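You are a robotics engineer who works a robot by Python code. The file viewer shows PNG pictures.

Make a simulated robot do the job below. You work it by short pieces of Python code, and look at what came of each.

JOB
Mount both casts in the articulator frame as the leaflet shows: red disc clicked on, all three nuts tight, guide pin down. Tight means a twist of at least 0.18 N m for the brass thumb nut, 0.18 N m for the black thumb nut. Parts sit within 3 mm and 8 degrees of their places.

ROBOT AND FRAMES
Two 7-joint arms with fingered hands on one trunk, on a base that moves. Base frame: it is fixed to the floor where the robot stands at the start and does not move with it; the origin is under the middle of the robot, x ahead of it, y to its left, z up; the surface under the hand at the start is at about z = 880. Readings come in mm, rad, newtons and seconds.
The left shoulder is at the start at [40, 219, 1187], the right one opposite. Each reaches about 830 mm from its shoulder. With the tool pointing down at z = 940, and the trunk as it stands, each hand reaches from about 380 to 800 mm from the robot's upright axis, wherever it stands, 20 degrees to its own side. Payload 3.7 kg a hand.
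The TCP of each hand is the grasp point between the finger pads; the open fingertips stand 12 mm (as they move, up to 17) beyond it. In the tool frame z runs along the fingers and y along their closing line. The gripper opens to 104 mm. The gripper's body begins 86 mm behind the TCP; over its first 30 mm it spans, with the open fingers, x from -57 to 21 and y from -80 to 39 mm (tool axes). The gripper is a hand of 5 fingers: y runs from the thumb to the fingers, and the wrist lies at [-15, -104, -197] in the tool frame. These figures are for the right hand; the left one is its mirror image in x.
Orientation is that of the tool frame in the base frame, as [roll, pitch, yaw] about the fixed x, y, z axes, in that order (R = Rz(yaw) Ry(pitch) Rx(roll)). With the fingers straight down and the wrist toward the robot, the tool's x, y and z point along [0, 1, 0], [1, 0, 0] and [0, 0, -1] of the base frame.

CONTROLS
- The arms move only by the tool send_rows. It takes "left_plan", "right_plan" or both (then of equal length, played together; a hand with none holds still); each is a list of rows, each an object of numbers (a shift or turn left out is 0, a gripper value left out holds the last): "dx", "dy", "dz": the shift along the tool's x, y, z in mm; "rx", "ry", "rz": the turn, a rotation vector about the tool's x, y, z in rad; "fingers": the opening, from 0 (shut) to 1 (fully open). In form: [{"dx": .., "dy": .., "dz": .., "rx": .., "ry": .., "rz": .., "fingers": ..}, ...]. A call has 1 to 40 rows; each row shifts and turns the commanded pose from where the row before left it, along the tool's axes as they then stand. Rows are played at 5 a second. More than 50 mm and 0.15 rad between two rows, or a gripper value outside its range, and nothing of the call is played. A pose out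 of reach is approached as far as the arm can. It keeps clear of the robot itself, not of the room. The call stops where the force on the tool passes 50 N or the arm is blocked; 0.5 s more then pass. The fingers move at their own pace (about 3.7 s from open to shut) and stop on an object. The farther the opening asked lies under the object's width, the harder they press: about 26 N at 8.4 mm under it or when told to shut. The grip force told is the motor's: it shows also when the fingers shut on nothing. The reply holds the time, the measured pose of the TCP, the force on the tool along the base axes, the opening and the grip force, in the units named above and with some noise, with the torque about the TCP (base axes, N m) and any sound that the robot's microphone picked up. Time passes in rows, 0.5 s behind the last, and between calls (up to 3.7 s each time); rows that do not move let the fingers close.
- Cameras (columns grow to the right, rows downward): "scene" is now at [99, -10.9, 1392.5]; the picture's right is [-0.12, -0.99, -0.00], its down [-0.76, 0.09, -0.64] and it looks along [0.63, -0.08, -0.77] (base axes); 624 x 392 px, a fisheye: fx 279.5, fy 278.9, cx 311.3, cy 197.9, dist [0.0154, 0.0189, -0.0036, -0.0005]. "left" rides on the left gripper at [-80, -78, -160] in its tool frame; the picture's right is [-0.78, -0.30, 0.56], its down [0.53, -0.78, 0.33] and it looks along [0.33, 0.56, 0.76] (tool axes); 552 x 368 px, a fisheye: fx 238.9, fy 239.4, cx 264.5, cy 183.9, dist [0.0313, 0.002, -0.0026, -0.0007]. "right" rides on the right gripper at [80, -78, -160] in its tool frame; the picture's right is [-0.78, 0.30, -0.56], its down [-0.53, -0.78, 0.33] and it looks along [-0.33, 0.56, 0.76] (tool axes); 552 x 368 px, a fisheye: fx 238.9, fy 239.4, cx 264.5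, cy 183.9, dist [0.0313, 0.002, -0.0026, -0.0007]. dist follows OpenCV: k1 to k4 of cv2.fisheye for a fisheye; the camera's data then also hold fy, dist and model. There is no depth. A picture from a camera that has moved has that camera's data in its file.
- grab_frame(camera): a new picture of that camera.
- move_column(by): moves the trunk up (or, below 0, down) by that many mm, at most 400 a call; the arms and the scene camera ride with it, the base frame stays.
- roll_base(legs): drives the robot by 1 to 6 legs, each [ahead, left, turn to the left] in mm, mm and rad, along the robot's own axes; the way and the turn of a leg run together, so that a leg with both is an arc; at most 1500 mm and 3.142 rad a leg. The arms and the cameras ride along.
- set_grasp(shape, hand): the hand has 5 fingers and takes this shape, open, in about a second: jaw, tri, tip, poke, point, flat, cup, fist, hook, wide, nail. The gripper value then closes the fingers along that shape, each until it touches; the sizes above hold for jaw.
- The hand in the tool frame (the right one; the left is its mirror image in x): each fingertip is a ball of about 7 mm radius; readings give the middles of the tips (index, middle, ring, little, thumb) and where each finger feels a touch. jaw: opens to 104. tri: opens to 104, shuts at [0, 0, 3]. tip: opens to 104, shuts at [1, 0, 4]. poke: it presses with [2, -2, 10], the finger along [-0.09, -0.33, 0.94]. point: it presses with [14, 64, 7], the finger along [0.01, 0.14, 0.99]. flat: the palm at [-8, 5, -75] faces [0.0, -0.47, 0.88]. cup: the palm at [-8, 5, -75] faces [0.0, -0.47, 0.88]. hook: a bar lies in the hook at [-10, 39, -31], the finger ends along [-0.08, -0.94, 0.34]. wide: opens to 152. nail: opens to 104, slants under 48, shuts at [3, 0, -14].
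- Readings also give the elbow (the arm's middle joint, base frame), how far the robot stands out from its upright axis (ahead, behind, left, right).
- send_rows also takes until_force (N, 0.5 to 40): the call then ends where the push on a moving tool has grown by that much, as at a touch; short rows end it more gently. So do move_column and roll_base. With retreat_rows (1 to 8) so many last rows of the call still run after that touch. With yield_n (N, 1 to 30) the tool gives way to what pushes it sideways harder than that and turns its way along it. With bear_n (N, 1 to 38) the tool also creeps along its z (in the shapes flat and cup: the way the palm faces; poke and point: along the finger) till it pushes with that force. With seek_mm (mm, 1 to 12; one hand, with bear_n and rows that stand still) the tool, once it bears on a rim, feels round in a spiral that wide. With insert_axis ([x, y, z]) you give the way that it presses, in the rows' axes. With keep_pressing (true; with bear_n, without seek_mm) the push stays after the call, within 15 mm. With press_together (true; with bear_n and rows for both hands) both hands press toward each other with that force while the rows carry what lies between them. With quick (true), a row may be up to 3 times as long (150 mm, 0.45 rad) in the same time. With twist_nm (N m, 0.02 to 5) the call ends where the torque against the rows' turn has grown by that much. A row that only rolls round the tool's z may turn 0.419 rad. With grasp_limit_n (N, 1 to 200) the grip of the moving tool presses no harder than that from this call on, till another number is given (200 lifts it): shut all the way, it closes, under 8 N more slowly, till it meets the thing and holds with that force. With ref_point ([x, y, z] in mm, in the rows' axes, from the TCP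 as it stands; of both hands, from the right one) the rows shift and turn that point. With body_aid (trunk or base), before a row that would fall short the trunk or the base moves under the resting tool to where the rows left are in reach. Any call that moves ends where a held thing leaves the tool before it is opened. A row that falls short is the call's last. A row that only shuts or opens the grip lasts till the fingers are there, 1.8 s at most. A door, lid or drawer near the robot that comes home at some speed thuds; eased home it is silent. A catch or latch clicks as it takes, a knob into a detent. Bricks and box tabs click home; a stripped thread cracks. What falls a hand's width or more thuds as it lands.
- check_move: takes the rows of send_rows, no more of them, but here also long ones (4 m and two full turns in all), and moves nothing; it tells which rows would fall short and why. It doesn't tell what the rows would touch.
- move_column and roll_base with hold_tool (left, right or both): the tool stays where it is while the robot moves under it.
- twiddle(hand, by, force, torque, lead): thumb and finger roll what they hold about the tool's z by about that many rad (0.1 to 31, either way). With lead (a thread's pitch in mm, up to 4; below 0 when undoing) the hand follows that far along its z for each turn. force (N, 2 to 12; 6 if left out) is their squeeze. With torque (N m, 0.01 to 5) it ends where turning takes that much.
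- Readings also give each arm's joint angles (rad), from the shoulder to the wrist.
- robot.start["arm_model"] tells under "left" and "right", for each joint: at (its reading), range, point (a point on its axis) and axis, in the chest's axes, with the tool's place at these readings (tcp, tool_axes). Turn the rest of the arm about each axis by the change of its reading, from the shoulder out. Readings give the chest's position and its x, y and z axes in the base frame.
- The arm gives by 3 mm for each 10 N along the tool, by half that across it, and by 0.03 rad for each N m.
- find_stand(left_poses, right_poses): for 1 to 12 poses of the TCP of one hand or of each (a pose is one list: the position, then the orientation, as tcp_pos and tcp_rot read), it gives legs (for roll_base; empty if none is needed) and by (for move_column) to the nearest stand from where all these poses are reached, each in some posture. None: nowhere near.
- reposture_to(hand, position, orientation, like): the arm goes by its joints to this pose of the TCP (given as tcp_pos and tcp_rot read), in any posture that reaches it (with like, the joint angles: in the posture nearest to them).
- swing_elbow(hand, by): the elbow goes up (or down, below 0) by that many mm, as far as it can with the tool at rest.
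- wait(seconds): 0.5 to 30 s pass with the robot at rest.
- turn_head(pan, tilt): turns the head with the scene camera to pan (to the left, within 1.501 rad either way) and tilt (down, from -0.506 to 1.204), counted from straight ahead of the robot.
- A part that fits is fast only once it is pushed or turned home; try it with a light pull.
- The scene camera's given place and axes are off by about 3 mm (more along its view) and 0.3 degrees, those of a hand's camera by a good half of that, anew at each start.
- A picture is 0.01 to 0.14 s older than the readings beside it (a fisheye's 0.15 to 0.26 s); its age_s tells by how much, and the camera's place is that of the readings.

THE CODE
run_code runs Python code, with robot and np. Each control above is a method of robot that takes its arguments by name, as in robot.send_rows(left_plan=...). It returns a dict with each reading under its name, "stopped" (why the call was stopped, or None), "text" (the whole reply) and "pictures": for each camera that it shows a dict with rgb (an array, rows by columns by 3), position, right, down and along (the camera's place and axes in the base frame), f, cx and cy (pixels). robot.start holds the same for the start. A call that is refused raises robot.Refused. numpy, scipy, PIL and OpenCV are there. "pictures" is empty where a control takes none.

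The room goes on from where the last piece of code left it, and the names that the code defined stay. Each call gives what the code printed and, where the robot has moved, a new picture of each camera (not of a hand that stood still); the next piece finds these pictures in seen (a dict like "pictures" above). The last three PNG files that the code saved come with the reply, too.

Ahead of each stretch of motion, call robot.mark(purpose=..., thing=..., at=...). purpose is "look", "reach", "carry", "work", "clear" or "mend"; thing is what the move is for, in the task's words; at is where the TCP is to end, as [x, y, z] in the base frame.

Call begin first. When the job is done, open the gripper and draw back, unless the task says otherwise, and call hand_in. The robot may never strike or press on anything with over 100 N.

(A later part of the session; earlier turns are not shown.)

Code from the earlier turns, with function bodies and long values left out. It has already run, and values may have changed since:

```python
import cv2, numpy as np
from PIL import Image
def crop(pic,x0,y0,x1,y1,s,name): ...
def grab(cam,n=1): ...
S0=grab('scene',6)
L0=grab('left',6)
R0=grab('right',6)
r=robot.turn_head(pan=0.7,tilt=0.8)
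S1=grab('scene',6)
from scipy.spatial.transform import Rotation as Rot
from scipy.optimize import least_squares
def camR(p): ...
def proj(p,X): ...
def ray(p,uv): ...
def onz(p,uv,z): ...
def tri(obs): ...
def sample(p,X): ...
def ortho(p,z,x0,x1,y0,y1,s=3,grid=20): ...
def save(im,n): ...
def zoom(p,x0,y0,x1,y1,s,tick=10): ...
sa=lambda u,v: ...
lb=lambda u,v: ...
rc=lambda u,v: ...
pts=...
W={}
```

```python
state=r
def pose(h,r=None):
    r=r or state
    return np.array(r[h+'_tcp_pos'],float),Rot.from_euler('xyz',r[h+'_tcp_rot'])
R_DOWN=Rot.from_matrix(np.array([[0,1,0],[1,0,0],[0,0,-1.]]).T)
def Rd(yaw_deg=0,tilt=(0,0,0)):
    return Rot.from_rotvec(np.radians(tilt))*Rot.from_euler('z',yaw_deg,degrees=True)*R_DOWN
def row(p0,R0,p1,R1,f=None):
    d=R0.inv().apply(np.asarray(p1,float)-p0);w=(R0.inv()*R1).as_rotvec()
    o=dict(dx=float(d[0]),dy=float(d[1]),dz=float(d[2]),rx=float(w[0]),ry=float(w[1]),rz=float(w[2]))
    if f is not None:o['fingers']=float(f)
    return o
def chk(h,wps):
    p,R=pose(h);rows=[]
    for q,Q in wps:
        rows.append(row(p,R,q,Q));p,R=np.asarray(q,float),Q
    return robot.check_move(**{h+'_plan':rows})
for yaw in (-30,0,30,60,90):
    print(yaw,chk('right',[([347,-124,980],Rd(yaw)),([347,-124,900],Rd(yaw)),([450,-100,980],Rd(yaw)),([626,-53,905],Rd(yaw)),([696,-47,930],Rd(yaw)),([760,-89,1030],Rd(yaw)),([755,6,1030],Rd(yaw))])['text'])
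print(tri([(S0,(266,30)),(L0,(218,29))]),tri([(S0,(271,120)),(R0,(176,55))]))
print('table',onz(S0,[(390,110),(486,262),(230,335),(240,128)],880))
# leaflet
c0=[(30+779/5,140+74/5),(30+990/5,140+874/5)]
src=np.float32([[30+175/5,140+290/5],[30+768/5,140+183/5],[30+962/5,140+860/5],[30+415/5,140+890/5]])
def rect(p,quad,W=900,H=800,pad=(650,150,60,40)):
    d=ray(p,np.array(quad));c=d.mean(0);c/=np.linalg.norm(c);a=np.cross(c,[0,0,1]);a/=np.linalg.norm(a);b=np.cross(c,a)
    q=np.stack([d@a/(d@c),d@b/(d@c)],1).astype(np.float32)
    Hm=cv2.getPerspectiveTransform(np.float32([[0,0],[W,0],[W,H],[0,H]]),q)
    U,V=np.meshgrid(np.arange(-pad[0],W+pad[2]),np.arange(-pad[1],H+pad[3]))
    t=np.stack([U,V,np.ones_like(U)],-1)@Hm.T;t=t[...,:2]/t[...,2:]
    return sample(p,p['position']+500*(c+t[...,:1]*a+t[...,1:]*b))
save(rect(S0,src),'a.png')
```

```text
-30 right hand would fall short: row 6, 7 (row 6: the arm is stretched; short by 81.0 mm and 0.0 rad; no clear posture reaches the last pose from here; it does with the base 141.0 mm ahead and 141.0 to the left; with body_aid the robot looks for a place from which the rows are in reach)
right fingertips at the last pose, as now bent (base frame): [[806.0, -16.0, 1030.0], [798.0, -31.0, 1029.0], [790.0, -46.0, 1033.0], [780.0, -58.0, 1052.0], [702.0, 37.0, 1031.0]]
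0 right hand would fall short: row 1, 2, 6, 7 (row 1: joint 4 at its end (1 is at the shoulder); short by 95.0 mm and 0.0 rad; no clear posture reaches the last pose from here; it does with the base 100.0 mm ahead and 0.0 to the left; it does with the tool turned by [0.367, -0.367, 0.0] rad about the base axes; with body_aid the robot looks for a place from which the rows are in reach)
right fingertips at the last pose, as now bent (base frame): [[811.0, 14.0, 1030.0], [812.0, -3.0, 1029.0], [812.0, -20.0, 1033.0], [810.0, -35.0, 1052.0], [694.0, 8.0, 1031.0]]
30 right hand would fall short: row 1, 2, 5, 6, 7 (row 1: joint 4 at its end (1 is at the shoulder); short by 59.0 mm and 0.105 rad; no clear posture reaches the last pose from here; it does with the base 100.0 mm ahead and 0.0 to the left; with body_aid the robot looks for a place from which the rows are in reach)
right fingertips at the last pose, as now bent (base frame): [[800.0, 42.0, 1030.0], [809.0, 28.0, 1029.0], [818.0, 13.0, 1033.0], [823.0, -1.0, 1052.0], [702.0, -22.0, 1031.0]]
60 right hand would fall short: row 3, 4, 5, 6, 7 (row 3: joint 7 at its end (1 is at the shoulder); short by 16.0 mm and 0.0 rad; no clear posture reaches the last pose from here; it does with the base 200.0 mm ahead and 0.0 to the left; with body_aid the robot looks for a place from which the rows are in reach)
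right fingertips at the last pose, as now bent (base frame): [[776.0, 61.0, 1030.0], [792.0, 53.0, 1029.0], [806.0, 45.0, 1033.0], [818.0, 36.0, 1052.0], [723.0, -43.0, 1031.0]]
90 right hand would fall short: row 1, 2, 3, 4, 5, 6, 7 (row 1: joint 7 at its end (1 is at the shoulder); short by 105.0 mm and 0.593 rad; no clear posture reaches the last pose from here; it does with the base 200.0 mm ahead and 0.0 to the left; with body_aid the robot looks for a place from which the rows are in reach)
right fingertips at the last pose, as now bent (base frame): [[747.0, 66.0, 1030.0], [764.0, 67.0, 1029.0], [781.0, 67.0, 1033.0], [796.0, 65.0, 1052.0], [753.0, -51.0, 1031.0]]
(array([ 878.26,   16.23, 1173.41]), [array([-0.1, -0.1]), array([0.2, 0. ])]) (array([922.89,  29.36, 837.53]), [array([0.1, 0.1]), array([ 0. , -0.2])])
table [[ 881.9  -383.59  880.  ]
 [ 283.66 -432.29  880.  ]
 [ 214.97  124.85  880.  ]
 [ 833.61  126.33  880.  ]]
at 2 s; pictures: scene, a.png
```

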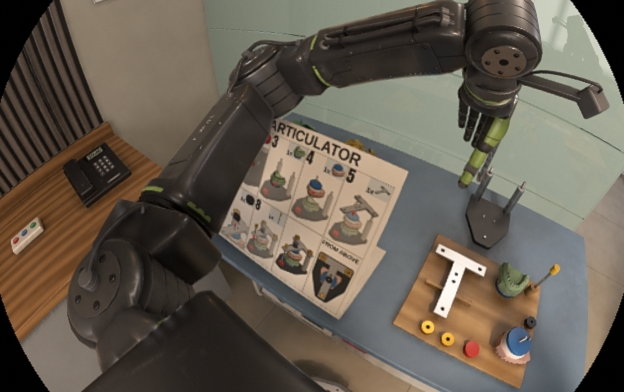

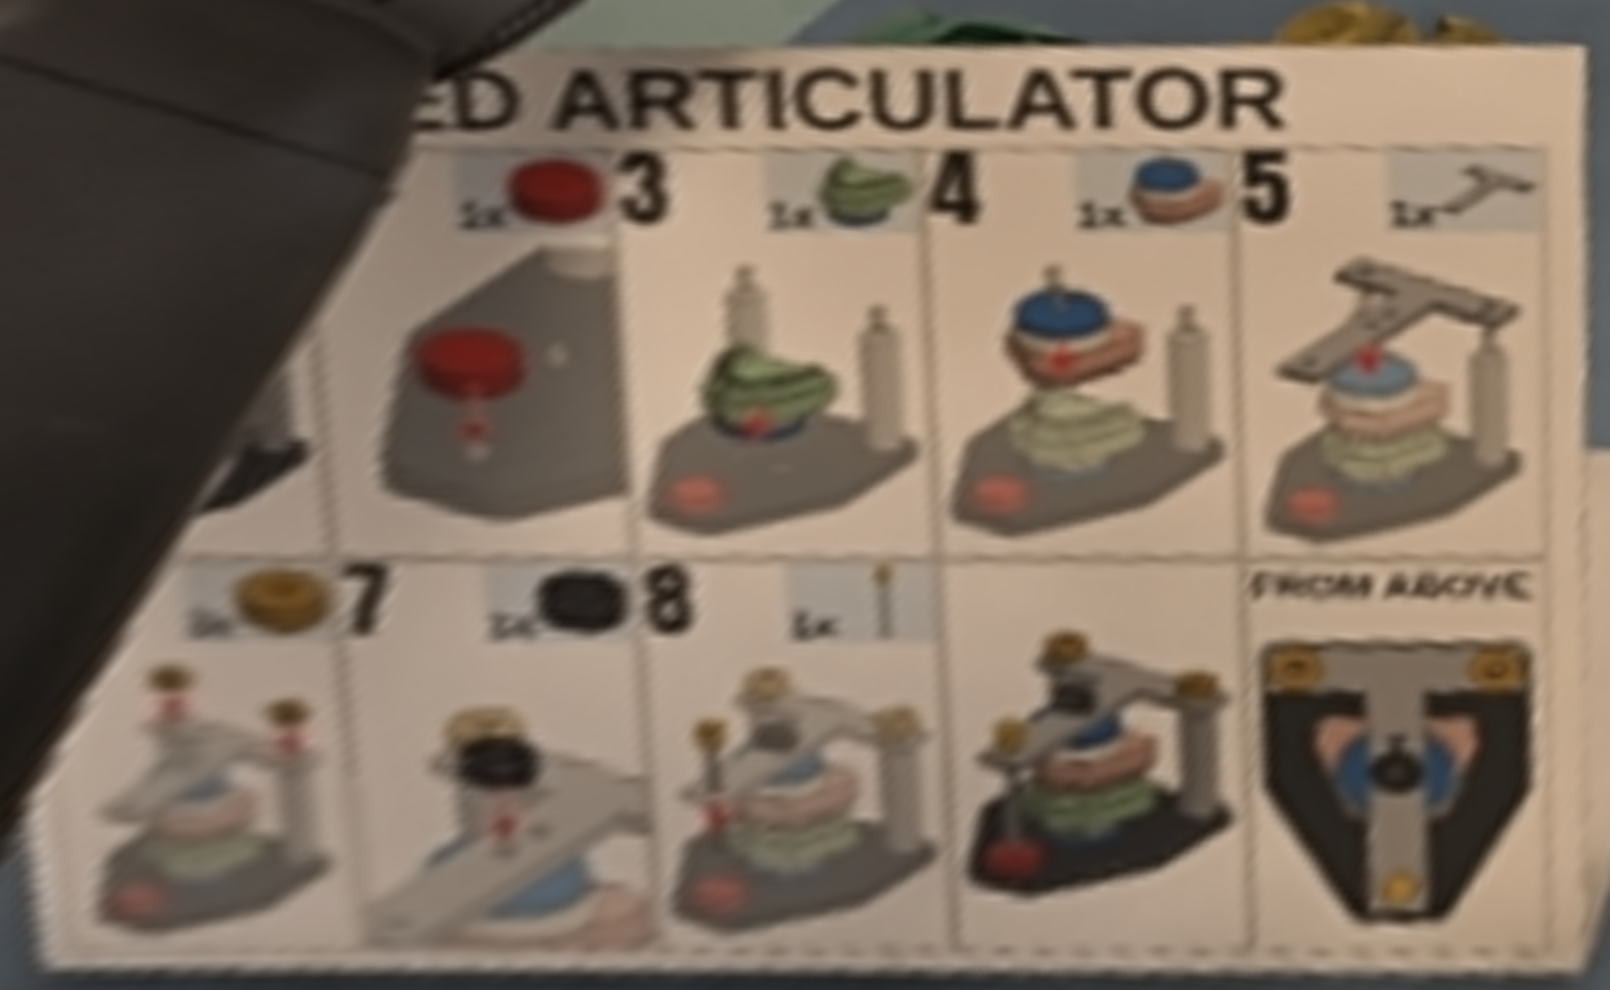

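```python
AM=robot.start['arm_model']
def fk(h,q,full=False):
    m=AM[h];R=np.eye(3);t=np.zeros(3);Js=[]
    for i in range(7):
        a=np.array(m['axis'][i]);a=a/np.linalg.norm(a);p=np.array(m['point'][i])
        Js.append((R@p+t,R@a))
        th=q[i]-m['at'][i];K=np.array([[0,-a[2],a[1]],[a[2],0,-a[0]],[-a[1],a[0],0]])
        Ri=np.eye(3)+np.sin(th)*K+(1-np.cos(th))*K@K
        t=R@(p-Ri@p)+t;R=R@Ri
    T=np.array(m['tool_axes']).T
    out=(R@np.array(m['tcp'])+t,R@T)
    return out+(Js,) if full else out
def ik(h,p,R,q0,chest=(1.9,-1,1186.6),hd=0,margin=0.03,it=80):
    Rz=Rot.from_euler('z',hd).as_matrix()
    pc=Rz.T@(np.asarray(p,float)-np.array(chest));Rc=Rz.T@R.as_matrix()
    rg=np.array(AM[h]['range']);lo=rg[:,0]+margin;hi=rg[:,1]-margin
    q=np.clip(np.array(q0,float),lo,hi)
    for i in range(it):
        t,Rm,Js=fk(h,q,True)
        e=np.r_[(pc-t)/300,cv2.Rodrigues(Rc@Rm.T)[0].ravel()]
        if np.linalg.norm(e)<1e-3:break
        J=np.array([np.r_[np.cross(a,t-pp)/300,a] for pp,a in Js]).T
        for k in range(2):
            dq=J.T@np.linalg.solve(J@J.T+0.003*np.eye(6),e)
            bad=((q<=lo+1e-6)&(dq<0))|((q>=hi-1e-6)&(dq>0))
            if not bad.any():break
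            J[:,bad]=0
        dq*=min(1,0.3/max(1e-9,np.abs(dq).max()))
        q=np.clip(q+dq,lo,hi)
    return q,np.linalg.norm(e)*300
qr=np.array(state['right_joint angles']);ql=np.array(state['left_joint angles'])
t,Rm,Js=fk('right',qr,True)
print([ (Rm.T@(p-t)).round(0) for p,a in Js[-3:]],Rm.T@Js[-1][1])
tg={'red':[347,-124,900],'nut1':[336,-23,900],'nut2':[336,-70,900],'up':[392,-197,935],'T':[460,-25,910],'blk':[472,-230,900],'grn':[535,-135,925],'pin':[546,-208,1000],'snap':[626,-53,905],'low':[696,-47,930],'upp':[696,-47,1000],'pR':[761,-89,1020],'pL':[755,6,1020],'pinhi':[626,-53,1115]}
import time
t0=time.time()
def table(h,chest,yaws,keys=None):
    print(h,chest,yaws)
    for k,p in tg.items():
        if keys and k not in keys: continue
        o=[]
        for y in yaws:
            q,e=ik(h,p,Rd(y),qr if h=='right' else ql,chest)
            o.append('%4.0f'%e if e>1.5 else ' %.1f'%q[3])
        print('%6s'%k,' '.join(o))
table('right',(1.9,-1,1186.6),[-60,-40,-20,0,20,40,60,80,94])
table('right',(1.9,-1,1230),[-60,-40,-20,0,20,40,60,80,94])
table('left',(1.9,-1,1186.6),[60,40,20,0,-20,-40,-60,-86])
print(time.time()-t0)
```

```text
[array([-163., -147.,  -72.]), array([ -15., -104., -197.]), array([ -15.,  -71., -153.])] [0.  0.6 0.8]
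right (1.9, -1, 1186.6) [-60, -40, -20, 0, 20, 40, 60, 80, 94]
   red  2.2  2.3  2.4  2.5  2.5  2.4  2.3   24   61
  nut1  2.0  2.1  2.2  2.3  2.4  2.4  2.3  2.2   44
  nut2  2.1  2.2  2.4  2.4  2.5  2.4  2.3  2.2   33
    up  2.2  2.3  2.4  2.4  2.4  2.3   26   83  121
     T  1.6  1.8  1.9  2.0  2.0  1.9  1.8   93   49
   blk  1.9  2.0  2.1  2.1  2.0  1.9   55  112  150
   grn  1.5  1.7  1.8  1.8  1.8  1.7   61  104   97
   pin  1.6  1.7  1.8  1.8  1.8   18   98  149  188
  snap  0.7  1.0  1.2  1.3  1.3    3   93   63   75
   low   31    2  0.7  0.8  0.8   54  149   81   97
   upp   29  0.2  0.7  0.8  0.8   56  139  195   99
    pR   70   44   26   15   33  104  183  119  136
    pL   97   69   46   35   33   87  182  278  134
 pinhi  0.7  1.0  1.2  1.2  1.2   13  100  203   79
right (1.9, -1, 1230) [-60, -40, -20, 0, 20, 40, 60, 80, 94]
   red  2.1  2.3  2.4  2.4  2.4  2.4  2.3   16   52
  nut1  1.9  2.0  2.2  2.3  2.3  2.3  2.2  2.1   29
  nut2  2.0  2.2  2.3  2.4  2.4  2.4  2.3  2.2   25
    up  2.2  2.3  2.4  2.4  2.3  2.2   17   73  111
     T  1.5  1.7  1.8  1.9  1.9  1.9  1.8   27   44
   blk  1.9  2.0  2.0  2.0  2.0  1.9   47  101  139
   grn  1.5  1.7  1.8  1.8  1.8  1.7   76   96   88
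   pin  1.6  1.7  1.8  1.8  1.8   15  200  138  176
  snap  0.6  1.0  1.1  1.2  1.2    4  112   57   73
   low   35    7  0.6  0.7  0.7   48  153   79   98
   upp   29  0.1  0.7  0.8  0.8   55  157   83   98
    pR   70   44   26   15   32   96  187  117  136
    pL   88   66   46   35   33   86  168  255  133
 pinhi  0.7  1.0  1.2  1.3  1.3    9   99  170   80
left (1.9, -1, 1186.6) [60, 40, 20, 0, -20, -40, -60, -86]
   red    7  1.6  1.7  1.9  2.0  2.0  2.0  1.8
  nut1  1.8  2.0  2.1  2.2  2.3  2.3  2.2  2.1
  nut2  1.6  1.8  1.9  2.1  2.1  2.2  2.1  2.0
    up   59   58   10  1.5  1.6  1.7  1.6  1.5
     T  1.4  1.6  1.8  1.9  1.9  1.9  1.8  1.6
   blk   99   74   50    9  1.2  1.2  1.1  0.9
   grn   41    7  1.1  1.2  1.3  1.3  1.2  0.9
   pin  103   75   44    6  1.0  1.0  0.9  0.4
  snap   27  0.5  0.9  1.0  1.1  1.0  0.8   10
   low   65   37   13  0.3  0.4    6   32   66
   upp  101   56   11  0.4  0.4    4   29   63
    pR  126  137  102   74   68   78   96  131
    pL   93   64   43   32   34   46   70  104
 pinhi   31    3  0.8  1.0  1.0  0.9  0.7   29
5.1327009201049805
at 2 s; pictures: none, as the robot has not moved
```

```python
print('leaflet top right',tri([(S0,(185.8,154.8)),(S1,(408.3,171.3)),(L0,(241,322))]))
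print('leaflet bottom',onz(S0,[(228,315),(61,320),(227,231)],882))
print('cloth',tri([(S0,(148,156)),(R0,(48,25))]))
print('table edge S0',onz(S0,[(486,262),(400,291),(300,315),(200,330),(100,336)],880))
print('table edge R0',onz(R0,[(226,326),(150,306),(80,277),(20,241)],880))
print('leg',onz(S0,[(380,303),(140,338)],0), 'base front',onz(S0,[(305,355)],200),onz(S0,[(305,355)],400))
for h,y in (('left',-86),('right',-86),('right',94)):
  for bx in (0,60,80,100,120):
    o=[]
    for p in ([468,-24,910],[716,-45,1020]):
        q0=ql if h=='left' else (qr if y<0 else np.r_[qr[:4],1.5,-1.5,0])
        q,e=ik(h,p,Rd(y),q0,(1.9+bx,-1,1186.6));o+= [q,round(e)]
    print(h,y,bx,*o)
for p,y in (([660,190,1030],-60),([640,190,1030],-75)):
    print(chk('left',[([560,130,1130],Rd(y/2)),(p,Rd(y))])['text'])
    q,e=ik('left',p,Rd(y),ql);print(q,e,[ (a+np.array([1.9,-1,1186.6])).round() for a,b in fk('left',q,True)[2][3:]])
save(zoom(S0,0,0,624,392,2.5,50),'a.png');save(zoom(R0,0,0,552,368,2.5,50),'b.png')
```

```text
leaflet top right (array([ 406.95,  134.37, 1141.57]), [array([0.3, 0.7]), array([0.9, 1.2]), array([-3.2, -0.1])])
leaflet bottom [[253.84 127.96 882.  ]
 [230.61 545.59 882.  ]
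 [446.33 135.82 882.  ]]
cloth (array([681.88, 372.4 , 915.88]), [array([4.1, 4.8]), array([-0.2, -6.3])])
table edge S0 [[ 283.66 -432.29  880.  ]
 [ 261.93 -206.52  880.  ]
 [ 243.84   -7.37  880.  ]
 [ 226.08  184.01  880.  ]
 [ 204.66  417.41  880.  ]]
table edge R0 [[ 292.67 -445.85  880.  ]
 [ 271.57 -278.1   880.  ]
 [ 256.58 -134.63  880.  ]
 [ 246.3     2.59  880.  ]]
leg [[ 495.86 -417.51    0.  ]
 [ 392.92  872.2     0.  ]] base front [[259.01  -3.93 200.  ]] [[232.17  -5.1  400.  ]]
left -86 0 [ 1.23  0.42 -1.34  1.55  1.54 -1.06 -0.48] 0 [ 1.51 -0.08 -1.1   0.36  1.66 -1.3  -1.13] 80
left -86 60 [ 1.2   0.5  -1.38  1.81  1.43 -1.03 -0.27] 0 [ 1.53 -0.09 -1.13  0.36  1.7  -1.35 -1.1 ] 29
left -86 80 [ 1.2   0.52 -1.39  1.89  1.39 -1.03 -0.2 ] 0 [ 1.56 -0.16 -1.1   0.23  1.69 -1.38 -1.16] 42
left -86 100 [ 1.19  0.54 -1.4   1.97  1.34 -1.03 -0.13] 0 [ 1.54 -0.1  -1.12  0.39  1.7  -1.38 -1.07] 0
left -86 120 [ 1.18  0.55 -1.41  2.04  1.29 -1.03 -0.06] 0 [ 1.48  0.03 -1.14  0.7   1.68 -1.35 -0.89] 0
right -86 0 [ 1.56 -0.03 -1.83  1.3  -1.71  1.93 -0.33] 0 [ 1.63 -0.23 -1.57  0.36 -2.17  1.8  -1.16] 83
right -86 60 [ 1.59  0.01 -1.85  1.55 -1.61  1.93 -0.1 ] 0 [ 1.65 -0.25 -1.7   0.38 -1.99  1.86 -1.11] 44
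right -86 80 [ 1.6   0.01 -1.86  1.62 -1.57  1.92 -0.03] 0 [ 1.63 -0.37 -1.59  0.16 -2.12  1.84 -1.21] 22
right -86 100 [ 1.61  0.   -1.87  1.69 -1.54  1.91  0.04] 0 [ 1.63 -0.37 -1.62  0.19 -2.08  1.88 -1.19] 7
right -86 120 [ 1.61 -0.   -1.87  1.76 -1.51  1.9   0.11] 0 [ 1.68 -0.25 -1.79  0.48 -1.84  1.93 -1.02] 0
right 94 0 [ 1.15  0.5  -1.21  1.54  1.62 -1.2  -0.74] 0 [ 1.53  0.05 -1.11  0.36  1.73 -1.46 -1.35] 78
right 94 60 [ 1.1   0.59 -1.23  1.81  1.54 -1.16 -0.57] 0 [ 1.54  0.06 -1.14  0.38  1.78 -1.5  -1.32] 27
right 94 80 [ 1.09  0.62 -1.23  1.89  1.51 -1.15 -0.51] 0 [ 1.57 -0.02 -1.11  0.22  1.75 -1.55 -1.4 ] 25
right 94 100 [ 1.07  0.64 -1.24  1.97  1.48 -1.14 -0.45] 0 [ 1.52  0.08 -1.11  0.45  1.76 -1.54 -1.27] 0
right 94 120 [ 1.06  0.67 -1.25  2.05  1.44 -1.14 -0.39] 0 [ 1.47  0.2  -1.11  0.73  1.76 -1.51 -1.12] 0
every row is in reach
left fingertips at the last pose, as now bent (base frame): [[683.0, 139.0, 1029.0], [698.0, 146.0, 1028.0], [714.0, 154.0, 1032.0], [725.0, 164.0, 1051.0], [630.0, 243.0, 1029.0]]
[ 1.49  0.42 -1.1   0.7   1.65 -1.34 -0.83] 0.05955843499475249 [array([ 336.,  332., 1171.]), array([ 431.,  330., 1184.]), array([ 621.,  288., 1227.]), array([ 637.,  259., 1183.])]
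every row is in reach
left fingertips at the last pose, as now bent (base frame): [[649.0, 134.0, 1028.0], [665.0, 138.0, 1027.0], [682.0, 141.0, 1032.0], [696.0, 148.0, 1051.0], [624.0, 249.0, 1029.0]]
[ 1.5   0.39 -1.08  0.61  1.73 -1.49 -1.11] 0.09816220919864818 [array([ 340.,  323., 1176.]), array([ 435.,  326., 1187.]), array([ 627.,  295., 1227.]), array([ 636.,  263., 1183.])]
at 2 s; pictures: scene, a.png, b.png
```

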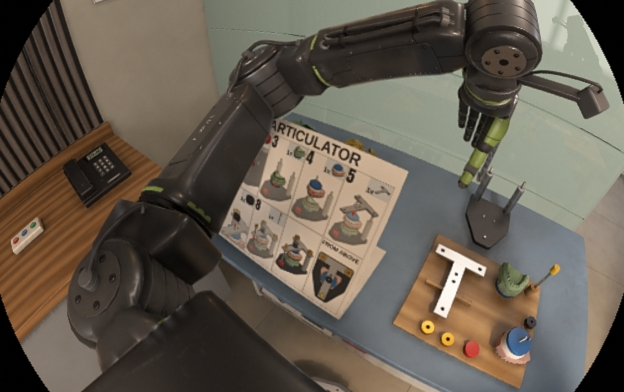

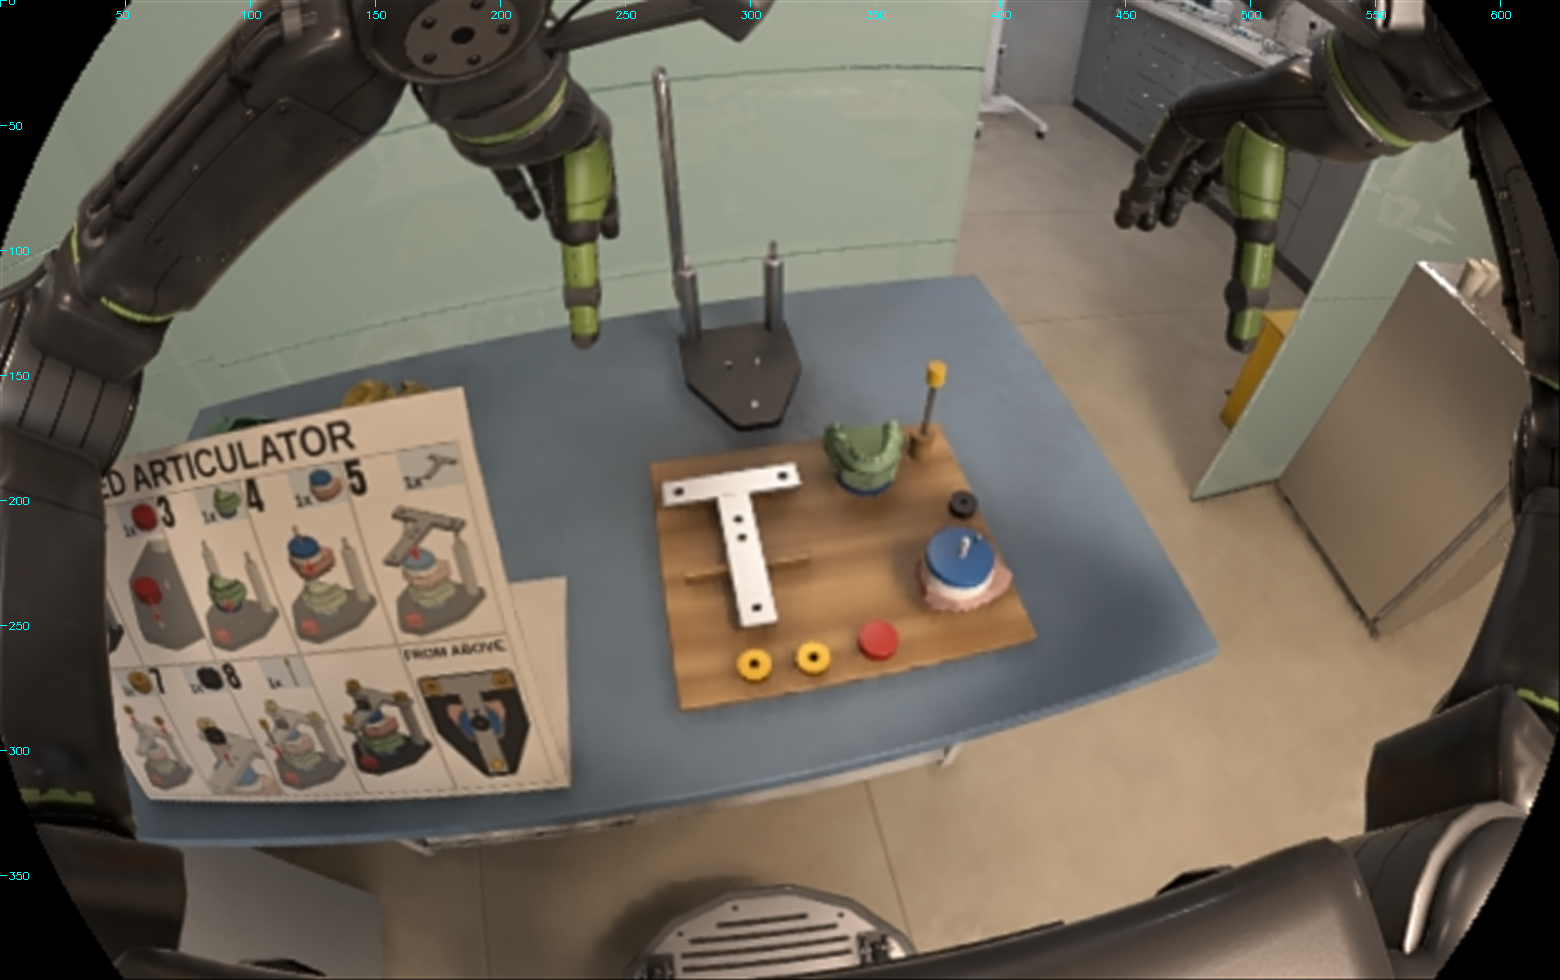

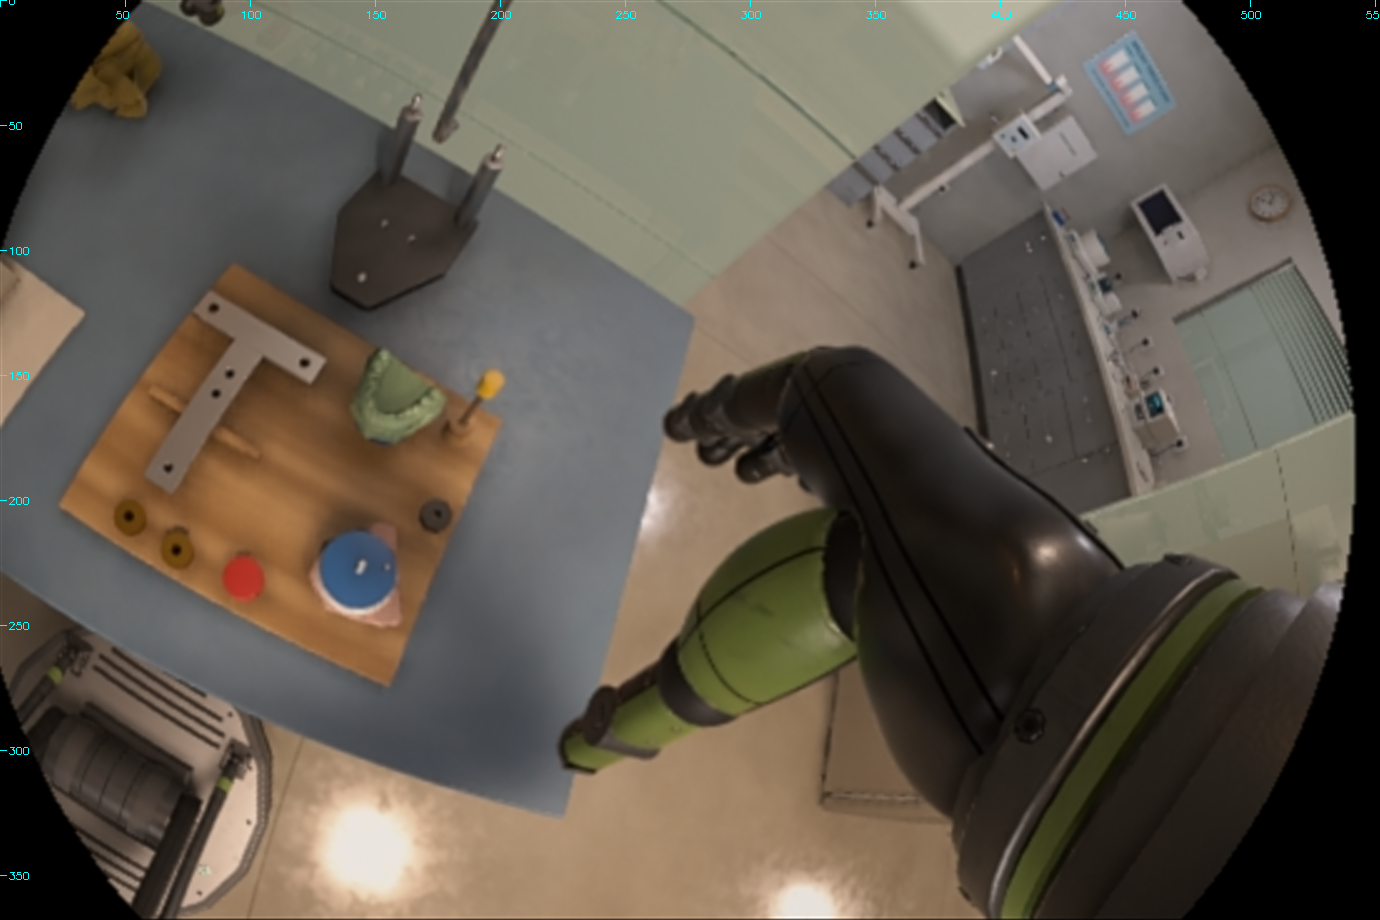

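```python
need=[('red',[347,-124,900],-40),('snap',[626,-53,905],-10),('grn',[535,-135,925],-3),('low',[696,-47,930],4),('up',[392,-197,935],-40),('upp',[696,-47,1000],19),('T',[468,-24,910],94),('Tp',[716,-45,1020],94),('nut1',[336,-23,900],-30),('pL',[755,6,1020],10),('pL2',[755,6,1020],-30),('nut2',[336,-70,900],-30),('pR',[761,-89,1020],10),('blk',[472,-230,900],-30),('pin',[546,-208,1000],0),('pinhi',[626,-53,1115],0)]
qf=np.array([1.4,0.7,-1.1,1.8,1.4,-1.6,1.0])
def evalstand(bx,by,hd,z=1186.6,pr=True):
    out=[]
    for k,p,y in need:
        q,e=ik('right',p,Rd(y),qf,(bx,by,z),np.radians(hd));out.append((k,q,e))
        el=Rot.from_euler('z',hd,degrees=True).apply(fk('right',q,True)[2][3][0])+[bx,by,z]
        if pr:print('%6s'%k,q,round(e),el.round())
    return out
for st in ((37,-88,20),(70,-70,15),(20,-100,30)):
    print(st);evalstand(*st)
def tostand(p,R,st):
    Rz=Rot.from_euler('z',-st[2],degrees=True)
    return Rz.apply(np.array(p,float)-[st[0],st[1],0])+[0,-2,0],Rz*R
st=(70,-70,15)
for k,p,y in need:
    pp,RR=tostand(p,Rd(y),st)
    o=robot.find_stand(right_poses=[list(map(float,pp))+list(map(float,RR.as_euler('xyz')))])
    print(k,o['text'])
```

```text
(37, -88, 20)
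   red [ 1.51  0.46 -1.89  2.39  1.2  -1.98  2.97] 24 [ 463. -295. 1163.]
  snap [ 1.25  0.57 -1.4   1.63  0.66 -1.58  1.56] 0 [ 449. -334. 1104.]
   grn [ 1.18  0.91 -1.36  2.17  0.68 -1.65  1.59] 0 [ 413. -437. 1112.]
   low [ 1.29  0.55 -1.32  1.38  0.74 -1.32  1.13] 0 [ 453. -327. 1116.]
    up [ 1.63  0.73 -1.91  2.48  1.18 -1.98  2.8 ] 17 [ 448. -381. 1196.]
   upp [ 1.38  0.6  -1.23  1.41  0.92 -1.3   0.79] 0 [ 455. -343. 1143.]
     T [ 1.05  0.8  -1.18  1.92  1.42 -1.07 -0.3 ] 0 [ 416. -410. 1079.]
    Tp [ 1.52  0.29 -1.01  0.39  1.66 -1.5  -1.22] 0 [ 463. -244. 1183.]
  nut1 [ 1.53  0.08 -1.87  2.16  1.26 -1.98  2.97] 1 [ 447. -178. 1168.]
    pL [ 1.5   0.29 -1.27  0.89  0.9  -1.26  0.77] 0 [ 462. -244. 1171.]
   pL2 [ 1.58 -0.03 -1.38  0.41  0.78 -1.48  1.3 ] 0 [ 435. -145. 1195.]
  nut2 [ 1.52  0.22 -1.9   2.31  1.21 -1.98  2.97] 9 [ 459. -222. 1167.]
    pR [ 1.44  0.56 -1.21  1.12  0.93 -1.28  0.71] 0 [ 460. -328. 1159.]
   blk [ 1.07  1.08 -1.4   2.4   0.66 -1.9   2.08] 0 [ 378. -484. 1110.]
   pin [ 1.27  1.19 -1.19  2.25  0.91 -1.58  1.34] 0 [ 369. -504. 1155.]
 pinhi [ 1.63  0.58 -1.25  1.63  0.99 -1.76  1.23] 0 [ 459. -336. 1210.]
(70, -70, 15)
   red [ 1.49  0.4  -1.9   2.43  1.19 -1.98  2.97] 35 [ 478. -296. 1159.]
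  snap [ 1.25  0.52 -1.42  1.72  0.65 -1.61  1.59] 0 [ 461. -337. 1101.]
   grn [ 1.18  0.86 -1.38  2.24  0.66 -1.68  1.6 ] 0 [ 421. -437. 1108.]
   low [ 1.29  0.51 -1.34  1.47  0.74 -1.36  1.16] 0 [ 465. -333. 1114.]
    up [ 1.63  0.61 -1.92  2.48  1.22 -1.98  2.84] 31 [ 467. -363. 1197.]
   upp [ 1.38  0.57 -1.24  1.5   0.92 -1.33  0.83] 0 [ 467. -350. 1141.]
     T [ 1.05  0.75 -1.21  1.99  1.39 -1.08 -0.26] 0 [ 424. -411. 1073.]
    Tp [ 1.45  0.33 -1.02  0.67  1.67 -1.49 -1.08] 0 [ 480. -276. 1163.]
  nut1 [ 1.52  0.   -1.87  2.19  1.27 -1.98  2.97] 13 [ 464. -172. 1166.]
    pL [ 1.49  0.28 -1.28  1.04  0.89 -1.31  0.83] 0 [ 480. -257. 1167.]
   pL2 [ 1.56  0.02 -1.4   0.69  0.79 -1.58  1.41] 0 [ 466. -176. 1189.]
  nut2 [ 1.51  0.15 -1.9   2.35  1.22 -1.98  2.97] 21 [ 475. -218. 1164.]
    pR [ 1.43  0.53 -1.22  1.24  0.93 -1.31  0.76] 0 [ 472. -338. 1157.]
   blk [ 1.06  1.04 -1.43  2.46  0.62 -1.93  2.08] 0 [ 383. -484. 1103.]
   pin [ 1.27  1.14 -1.2   2.31  0.92 -1.6   1.35] 0 [ 374. -505. 1152.]
 pinhi [ 1.63  0.54 -1.25  1.71  1.02 -1.78  1.28] 0 [ 472. -339. 1212.]
(20, -100, 30)
   red [ 1.48  0.66 -1.88  2.44  1.19 -1.98  2.97] 34 [ 477. -296. 1159.]
  snap [ 1.21  0.78 -1.35  1.72  0.67 -1.59  1.6 ] 0 [ 462. -337. 1108.]
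   grn [ 1.13  1.12 -1.32  2.24  0.69 -1.63  1.65] 0 [ 424. -438. 1126.]
   low [ 1.25  0.77 -1.27  1.47  0.75 -1.34  1.17] 0 [ 465. -333. 1118.]
    up [ 1.64  0.88 -1.94  2.48  1.21 -1.98  2.84] 31 [ 465. -364. 1197.]
   upp [ 1.34  0.83 -1.19  1.5   0.93 -1.32  0.83] 0 [ 466. -349. 1143.]
     T [ 1.    1.01 -1.14  1.99  1.43 -1.   -0.25] 0 [ 429. -414. 1096.]
    Tp [ 1.44  0.59 -0.98  0.66  1.67 -1.49 -1.09] 0 [ 478. -274. 1163.]
  nut1 [ 1.52  0.27 -1.86  2.19  1.27 -1.98  2.97] 12 [ 463. -172. 1166.]
    pL [ 1.46  0.54 -1.23  1.03  0.88 -1.31  0.82] 0 [ 478. -255. 1165.]
   pL2 [ 1.55  0.28 -1.36  0.69  0.76 -1.59  1.4 ] 0 [ 465. -174. 1186.]
  nut2 [ 1.51  0.42 -1.89  2.35  1.21 -1.98  2.97] 20 [ 474. -219. 1164.]
    pR [ 1.4   0.79 -1.17  1.23  0.93 -1.31  0.75] 0 [ 471. -337. 1156.]
   blk [ 1.01  1.28 -1.38  2.46  0.68 -1.86  2.17] 0 [ 392. -481. 1134.]
   pin [ 1.22  1.42 -1.16  2.31  0.94 -1.54  1.39] 0 [ 372. -507. 1173.]
 pinhi [ 1.61  0.79 -1.22  1.71  0.99 -1.8   1.26] 0 [ 472. -336. 1204.]
red legs: []
by: 0.0
snap legs: []
by: 0.0
grn legs: []
by: 0.0
low legs: []
by: 0.0
up legs: [[-75.0, 0.0, 0.0]]
by: 0.0
upp legs: []
by: 0.0
T legs: []
by: 0.0
Tp legs: [[150.0, 0.0, 0.0]]
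by: 0.0
nut1 legs: []
by: 0.0
pL legs: [[75.0, 0.0, 0.0]]
by: 0.0
pL2 legs: [[75.0, 75.0, 0.0]]
by: 0.0
nut2 legs: []
by: 0.0
pR legs: [[75.0, 0.0, 0.0]]
by: 0.0
blk legs: []
by: 0.0
pin legs: []
by: 0.0
pinhi legs: []
by: 0.0
at 2 s; pictures: scene
```

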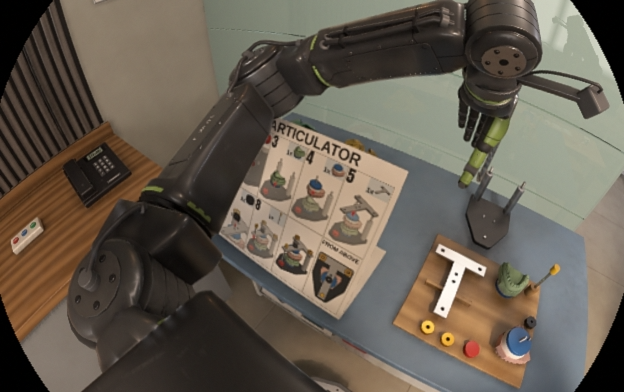

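```python
from scipy.interpolate import PchipInterpolator
from scipy.spatial.transform import Slerp
def plan(h,wps,f=None,step=35,astep=0.12,n=None,start=None,ease=True):
    p0,R0=start or pose(h)
    ps=[p0]+[np.asarray(w[0],float) for w in wps];Rs=[R0]+[w[1] for w in wps]
    L=[max(np.linalg.norm(ps[i+1]-ps[i])/step,(Rs[i].inv()*Rs[i+1]).magnitude()/astep,1e-3) for i in range(len(wps))]
    s=np.r_[0,np.cumsum(L)]
    if n is None:n=max(1,int(np.ceil(s[-1]*(1.3 if ease else 1))))
    v=np.ones(n)
    if ease and n>=4:
        k=max(1,min(3,n//4));ramp=(np.arange(k)+1)/(k+1);v[:k]=ramp;v[-k:]=ramp[::-1]
    t=np.clip(np.cumsum(v)/v.sum()*s[-1],0,s[-1])
    P_=PchipInterpolator(s,np.array(ps))(t);Q=Slerp(s,Rot.concatenate(Rs))(t)
    rows=[];p,R=p0,R0
    for i in range(n):
        rows.append(row(p,R,P_[i],Q[i],f));p,R=P_[i],Q[i]
    return rows
def show(r,h='right'):
    keys=[k for k in r if k not in('text','pictures') and (k.startswith(h) or not k.startswith(('left','right')))]
    skip=('trunk','stands','chest axes','head','robot x')
    other='left' if h=='right' else 'right'
    print('\n'.join(l for l in r['text'].split('\n') if not l.startswith(skip) and not l.startswith(other+'_')))
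def do(fn,quiet=False,**k):
    global state
    state=getattr(robot,fn)(**k)
    if not quiet:show(state)
    elif state['stopped']:print('STOP',state['stopped'])
    return state
def go(wps,f=None,h='right',step=35,astep=0.12,n=None,quiet=False,ease=True,**k):
    return do('send_rows',quiet,**{h+'_plan':plan(h,wps,f,step,astep,n,ease=ease)},**k)
views={}
def snap(name,cam='right',n=5):
    p=grab(cam,n);p['cam']=cam
    if cam!='scene':p['tcp']=pose(cam)
    views[name]=p;return p
for k,p,c in (('S0',S0,'scene'),('S1',S1,'scene'),('L0',L0,'left'),('R0',R0,'right')):
    p['cam']=c;views[k]=p
print(chk('right',[([350,-130,1010],Rd(-30)),([347,-124,900],Rd(-30)),([450,-80,980],Rd(-20)),([626,-53,905],Rd(0)),([535,-135,925],Rd(-3)),([696,-47,960],Rd(4)),([696,-47,925],Rd(4)),([500,-120,1000],Rd(-30)),([392,-197,930],Rd(-55)),([500,-120,1030],Rd(-30)),([696,-47,1010],Rd(4))])['text'])
lp=plan('left',[([575,235,1160],Rd(-50))],n=12)
rp=plan('right',[([347,-128,990],Rd(-30))],f=52/104,n=12)
print(robot.check_move(left_plan=lp,right_plan=rp)['text'])
q,e=ik('left',[575,235,1160],Rd(-50),ql);print(q,e,[ (a+np.array([1.9,-1,1186.6])).round() for a,b in fk('left',q,True)[2][3:]])
```

```text
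every row is in reach
right fingertips at the last pose, as now bent (base frame): [[751.0, -35.0, 1010.0], [753.0, -52.0, 1009.0], [755.0, -69.0, 1013.0], [754.0, -84.0, 1032.0], [635.0, -49.0, 1011.0]]
every row is in reach
left fingertips at the last pose, as now bent (base frame): [[607.0, 189.0, 1158.0], [620.0, 199.0, 1157.0], [634.0, 209.0, 1161.0], [643.0, 221.0, 1180.0], [536.0, 282.0, 1159.0]]
right fingertips at the last pose, as now bent (base frame): [[398.0, -150.0, 990.0], [390.0, -165.0, 989.0], [382.0, -180.0, 993.0], [373.0, -192.0, 1012.0], [294.0, -97.0, 991.0]]
[ 1.6   0.73 -1.    1.24  1.62 -1.53 -0.35] 0.033769797661751574 [array([ 287.,  418., 1204.]), array([ 368.,  400., 1251.]), array([ 519.,  325., 1357.]), array([ 541.,  299., 1313.])]
at 2 s; pictures: scene
```

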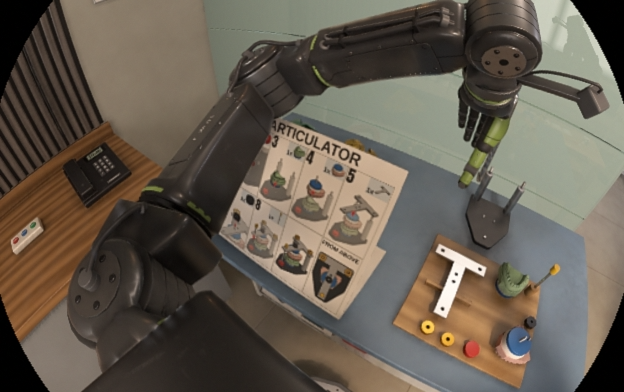

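```python
robot.mark(purpose='reach',thing='red disc',at=[347,-128,975])
do('turn_head',True,pan=-0.12,tilt=0.8)
do('set_grasp',True,shape='tri',hand='right');print(state['right_fingertips'])
lp=plan('left',[([580,235,1175],Rd(-50))],n=12)
rp=plan('right',[([347,-126,975],Rd(-30))],f=52/104,n=12)
do('send_rows',True,left_plan=lp,right_plan=rp);print(state['text'])
R1=snap('R1');S2=snap('S2','scene');L1=snap('L1','left')
save(zoom(R1,0,0,400,368,3,20),'a.png')
```

```text
[[7.8, 57.9, 2.5], [-9.2, 58.8, 3.9], [-25.4, -7.3, -50.2], [-36.1, -9.5, -55.5], [-0.1, -59.5, 1.1]]
time: 7.5
left_tcp_pos: [579.8, 237.8, 1176.1]
left_tcp_rot: [3.138, 0.002, 0.703]
left_wrist_force: [0.4, -0.6, -0.2]
left_torque: [0.0, 0.02, -0.02]
left_opening: 103.7
left_grasp_force: 0.1
left_shape: jaw
left_fingertips: [[-5.8, 58.1, 3.2], [11.3, 58.5, 4.2], [27.6, 59.7, 0.5], [42.8, 56.6, -18.8], [0.0, -59.3, 2.6]]
left_joint angles: [1.639, 0.71, -0.995, 1.199, 1.627, -1.559, -0.354]
left_elbow: [289.2, 412.4, 1216.6]
right_tcp_pos: [345.4, -123.3, 977.1]
right_tcp_rot: [3.141, 0.001, 1.05]
right_wrist_force: [0.5, -0.5, 0.8]
right_torque: [-0.02, 0.0, 0.02]
right_opening: 51.8
right_grasp_force: 0.0
right_shape: tri
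right_fingertips: [[8.9, 33.1, 4.0], [-8.9, 32.8, 3.5], [-25.4, -6.8, -54.5], [-36.8, -7.4, -62.4], [-0.5, -34.7, 3.0]]
right_joint angles: [1.911, 0.492, -1.93, 2.456, -1.937, 1.723, -0.677]
right_elbow: [310.9, -351.6, 1275.0]
left joints allow a turn about the tool's z of: [0.698, -2.793]
right joints allow a turn about the tool's z of: [4.538, -0.175]
trunk travel left (down, up): [-423.0, 48.0]
robot x, y, heading: [-1.3, -4.1, -0.0]
stands out: [659.0, 327.0, 489.0, 423.0]
chest position: [2.8, 0.8, 1185.9]
chest axes: [[1.0, 0.0, -0.0025], [0.0, 1.0, -0.0007], [0.0025, 0.0007, 1.0]]
head pan, tilt: [-0.12, 0.801]
at 8 s; pictures: scene, right, left, a.png
```

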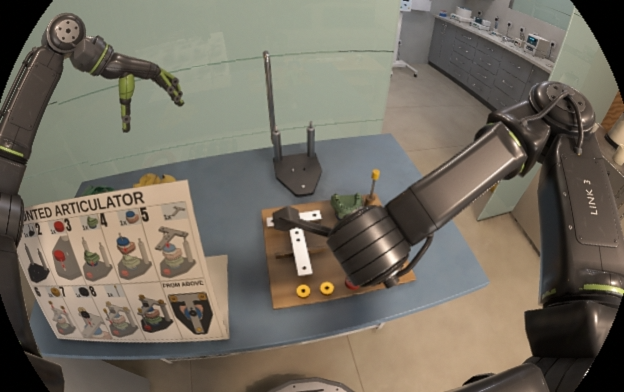

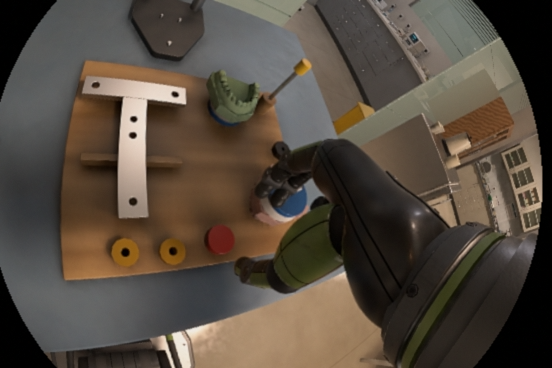

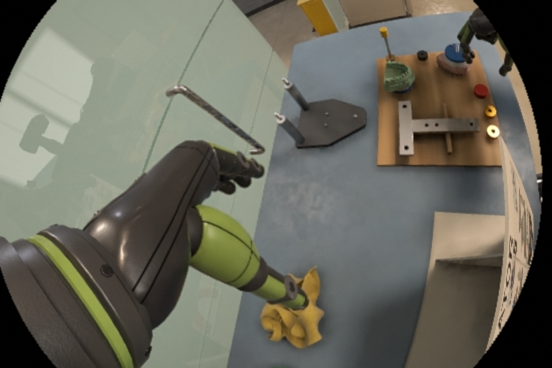

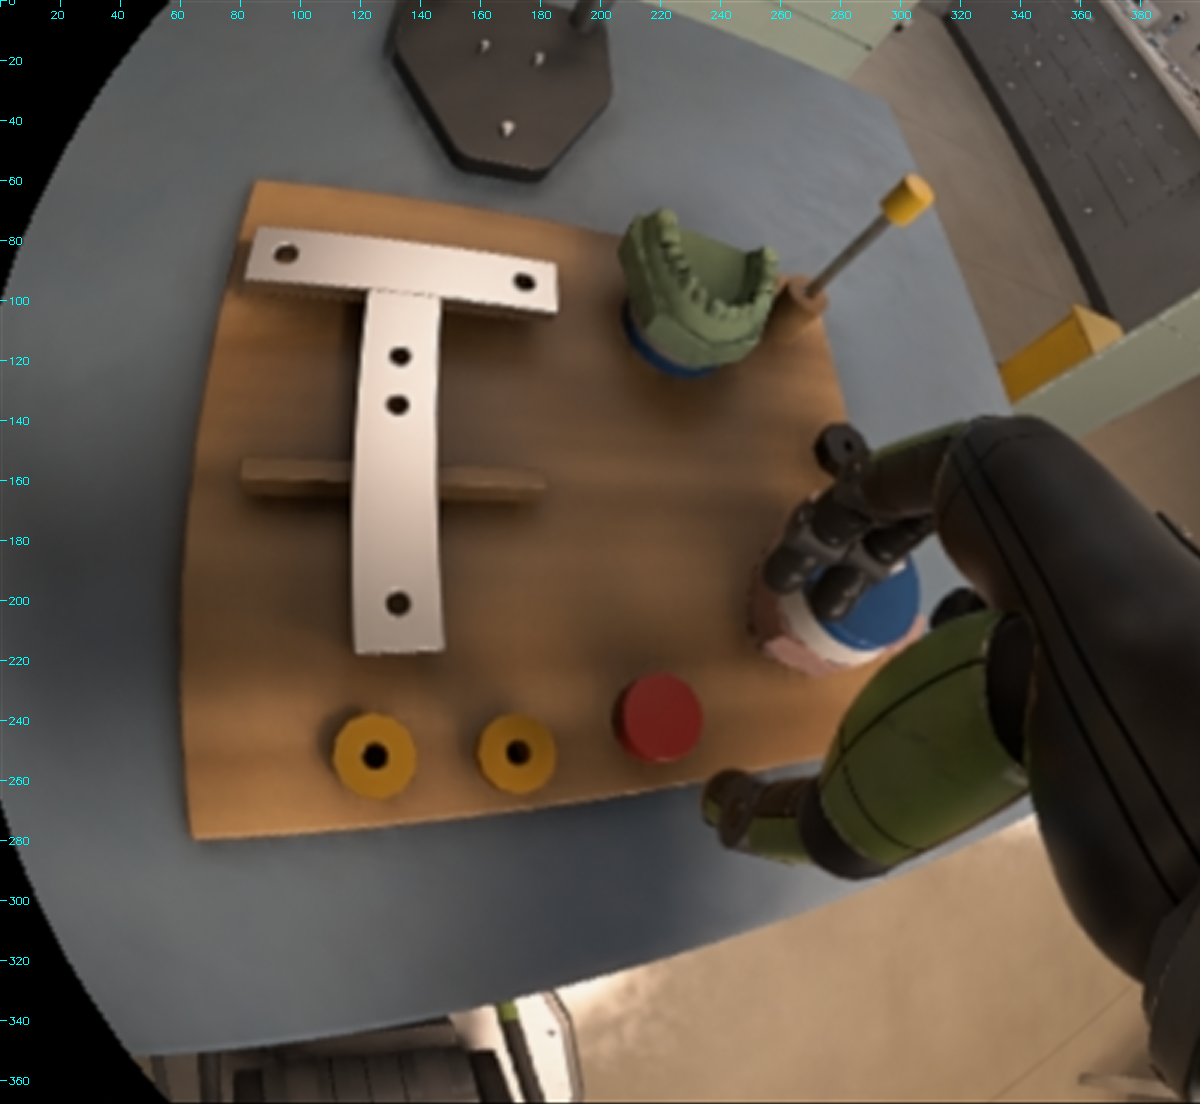

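```python
g=robot.grab_frame(camera='right');print(g.keys());print(g['text'][:600])
print(R1['position'],R1['tcp'][1].inv().apply(R1['position']-R1['tcp'][0]))
print(L1['position'],L1['tcp'][1].inv().apply(L1['position']-L1['tcp'][0]))
def blob(p,uv,rad,sign):
    g=p['rgbf'][...,0] if sign<0 else p['rgbf'].mean(2)
    gs=cv2.GaussianBlur(g,(0,0),max(0.8,rad*0.5))-cv2.GaussianBlur(g,(0,0),max(2,rad*1.5))
    u,v=int(round(uv[0])),int(round(uv[1]));w=4
    if not(8<u<g.shape[1]-9 and 8<v<g.shape[0]-9):return None
    sub=sign*gs[v-w:v+w+1,u-w:u+w+1];j,i=np.unravel_index(sub.argmax(),sub.shape);c=np.array([u-w+i,v-w+j],float)
    for it in range(4):
        t=np.arange(-rad*1.3-2,rad*1.3+2.01,0.125);t-=t.mean();U,V=np.meshgrid(t,t);rr=np.hypot(U,V)
        s=sign*cv2.remap(g,(U+c[0]).astype(np.float32),(V+c[1]).astype(np.float32),cv2.INTER_CUBIC)
        bg=np.median(s[(rr>rad*1.2+1)&(rr<rad*1.3+2)]);pk=s[rr<rad].max()
        wt=np.clip((s-bg)/(pk-bg)-0.3,0,0.3)*(rr<rad*1.2+1.2)
        c=c+np.array([(wt*U).sum(),(wt*V).sum()])/wt.sum()
    return c
OBS={}
dark=['T_L','T_R','T_k','T_s','T_p','nut1','nut2'];bright=['snap','pinL','pinR']
def addobs(vn,names):
    p=views[vn];pc=corr(p)
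    for k in names:
        uv=proj(pc,W[k]);rad=3.3*p['f']/np.linalg.norm(W[k]-p['position'])
        c=blob(p,uv,rad,-1 if k in dark else 1)
        if c is not None:OBS[(vn,k)]=c
CAL={c:np.zeros(6) for c in('scene','left','right')}
def corr(p,cal=None):
    c=(cal or CAL)[p['cam']];M=camR(p);q=dict(p);q['position']=p['position']+M@c[:3]
    M2=M@Rot.from_rotvec(c[3:]/1000).as_matrix();q['right'],q['down'],q['along']=M2.T
    return q
for vn in ('S0','S1','L0','R0','R1'):addobs(vn,dark+['snap'])
addobs('L1',dark+['snap'])
def ba(pr=True):
    names=sorted({k for v,k in OBS});cams=list(CAL)
    def f(x,det=False):
        cal={c:x[6*i:6*i+6] for i,c in enumerate(cams)};Pn={k:x[18+3*i:21+3*i] for i,k in enumerate(names)}
        res=[];D={}
        for vn in {v for v,k in OBS}:
            ks=[k for v,k in OBS if v==vn];q=corr(views[vn],cal)
            e=proj(q,np.array([Pn[k] for k in ks]))-np.array([OBS[(vn,k)] for k in ks]);res.append(e.ravel()/0.2);D[vn]=e
        for c in cams:
            s=1 if c=='scene' else 0.55
            res.append(cal[c]/(np.array([2.5,2.5,4,5,5,5])*s))
        return (cal,Pn,D) if det else np.concatenate(res)
    x0=np.r_[np.concatenate([CAL[c] for c in cams]),np.concatenate([W[k] for k in names])]
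    s=least_squares(f,x0,loss='soft_l1',f_scale=2)
    cal,Pn,D=f(s.x,True);CAL.update(cal);W.update(Pn)
    sd=np.sqrt(np.diag(np.linalg.inv(s.jac.T@s.jac)))
    if pr:
        for i,c in enumerate(cams):print(c,cal[c],sd[6*i:6*i+6])
        for i,k in enumerate(names):print(k,Pn[k],sd[18+3*i:21+3*i])
        for vn in D:print(vn,'mean',D[vn].mean(0),'rms',np.sqrt((D[vn]**2).mean()).round(2))
ba()
save(zoom(R1,100,170,320,280,6),'a.png');save(zoom(R1,190,50,320,170,8),'b.png');save(zoom(L1,270,20,510,170,6),'c.png')
```

```text
dict_keys(['stopped', 'text', 'taken', 'pictures'])
taken
[ 317.3  -16.3 1138.3] [  78.67  -77.52 -161.32]
[ 468.4  245.5 1335. ] [ -80.33  -77.32 -159.02]
scene [ 2.63 -1.21 -0.01 -4.05  2.52  4.67] [1.35 1.77 1.08 2.56 1.94 1.17]
left [-0.01 -0.93  0.5  -1.25  2.86  7.03] [0.97 0.99 1.25 1.77 2.1  1.73]
right [ 0.74  0.08  1.79 -7.27 -4.65  3.  ] [0.83 0.68 1.04 1.36 1.07 1.22]
T_L [508.61  25.84 910.66] [0.43 0.38 1.34]
T_R [515.15 -69.6  910.56] [0.47 0.41 1.38]
T_k [470.02 -24.89 910.74] [0.47 0.39 1.34]
T_p [380.42 -31.38 910.06] [0.51 0.42 1.32]
T_s [450.04 -26.35 910.85] [0.48 0.39 1.34]
nut1 [334.37 -24.21 902.65] [0.52 0.44 1.32]
nut2 [334.78 -70.3  902.97] [0.53 0.45 1.36]
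snap [624.93 -55.23 899.79] [0.55 0.43 1.48]
L0 mean [-0.05 -0.02] rms 0.15
R0 mean [-0.04  0.03] rms 0.13
R1 mean [ 0.04 -0.02] rms 0.13
L1 mean [0.17 0.05] rms 0.36
S0 mean [-0.01 -0.02] rms 0.1
S1 mean [0.01 0.02] rms 0.09
at 8 s; pictures: a.png, b.png, c.png
```

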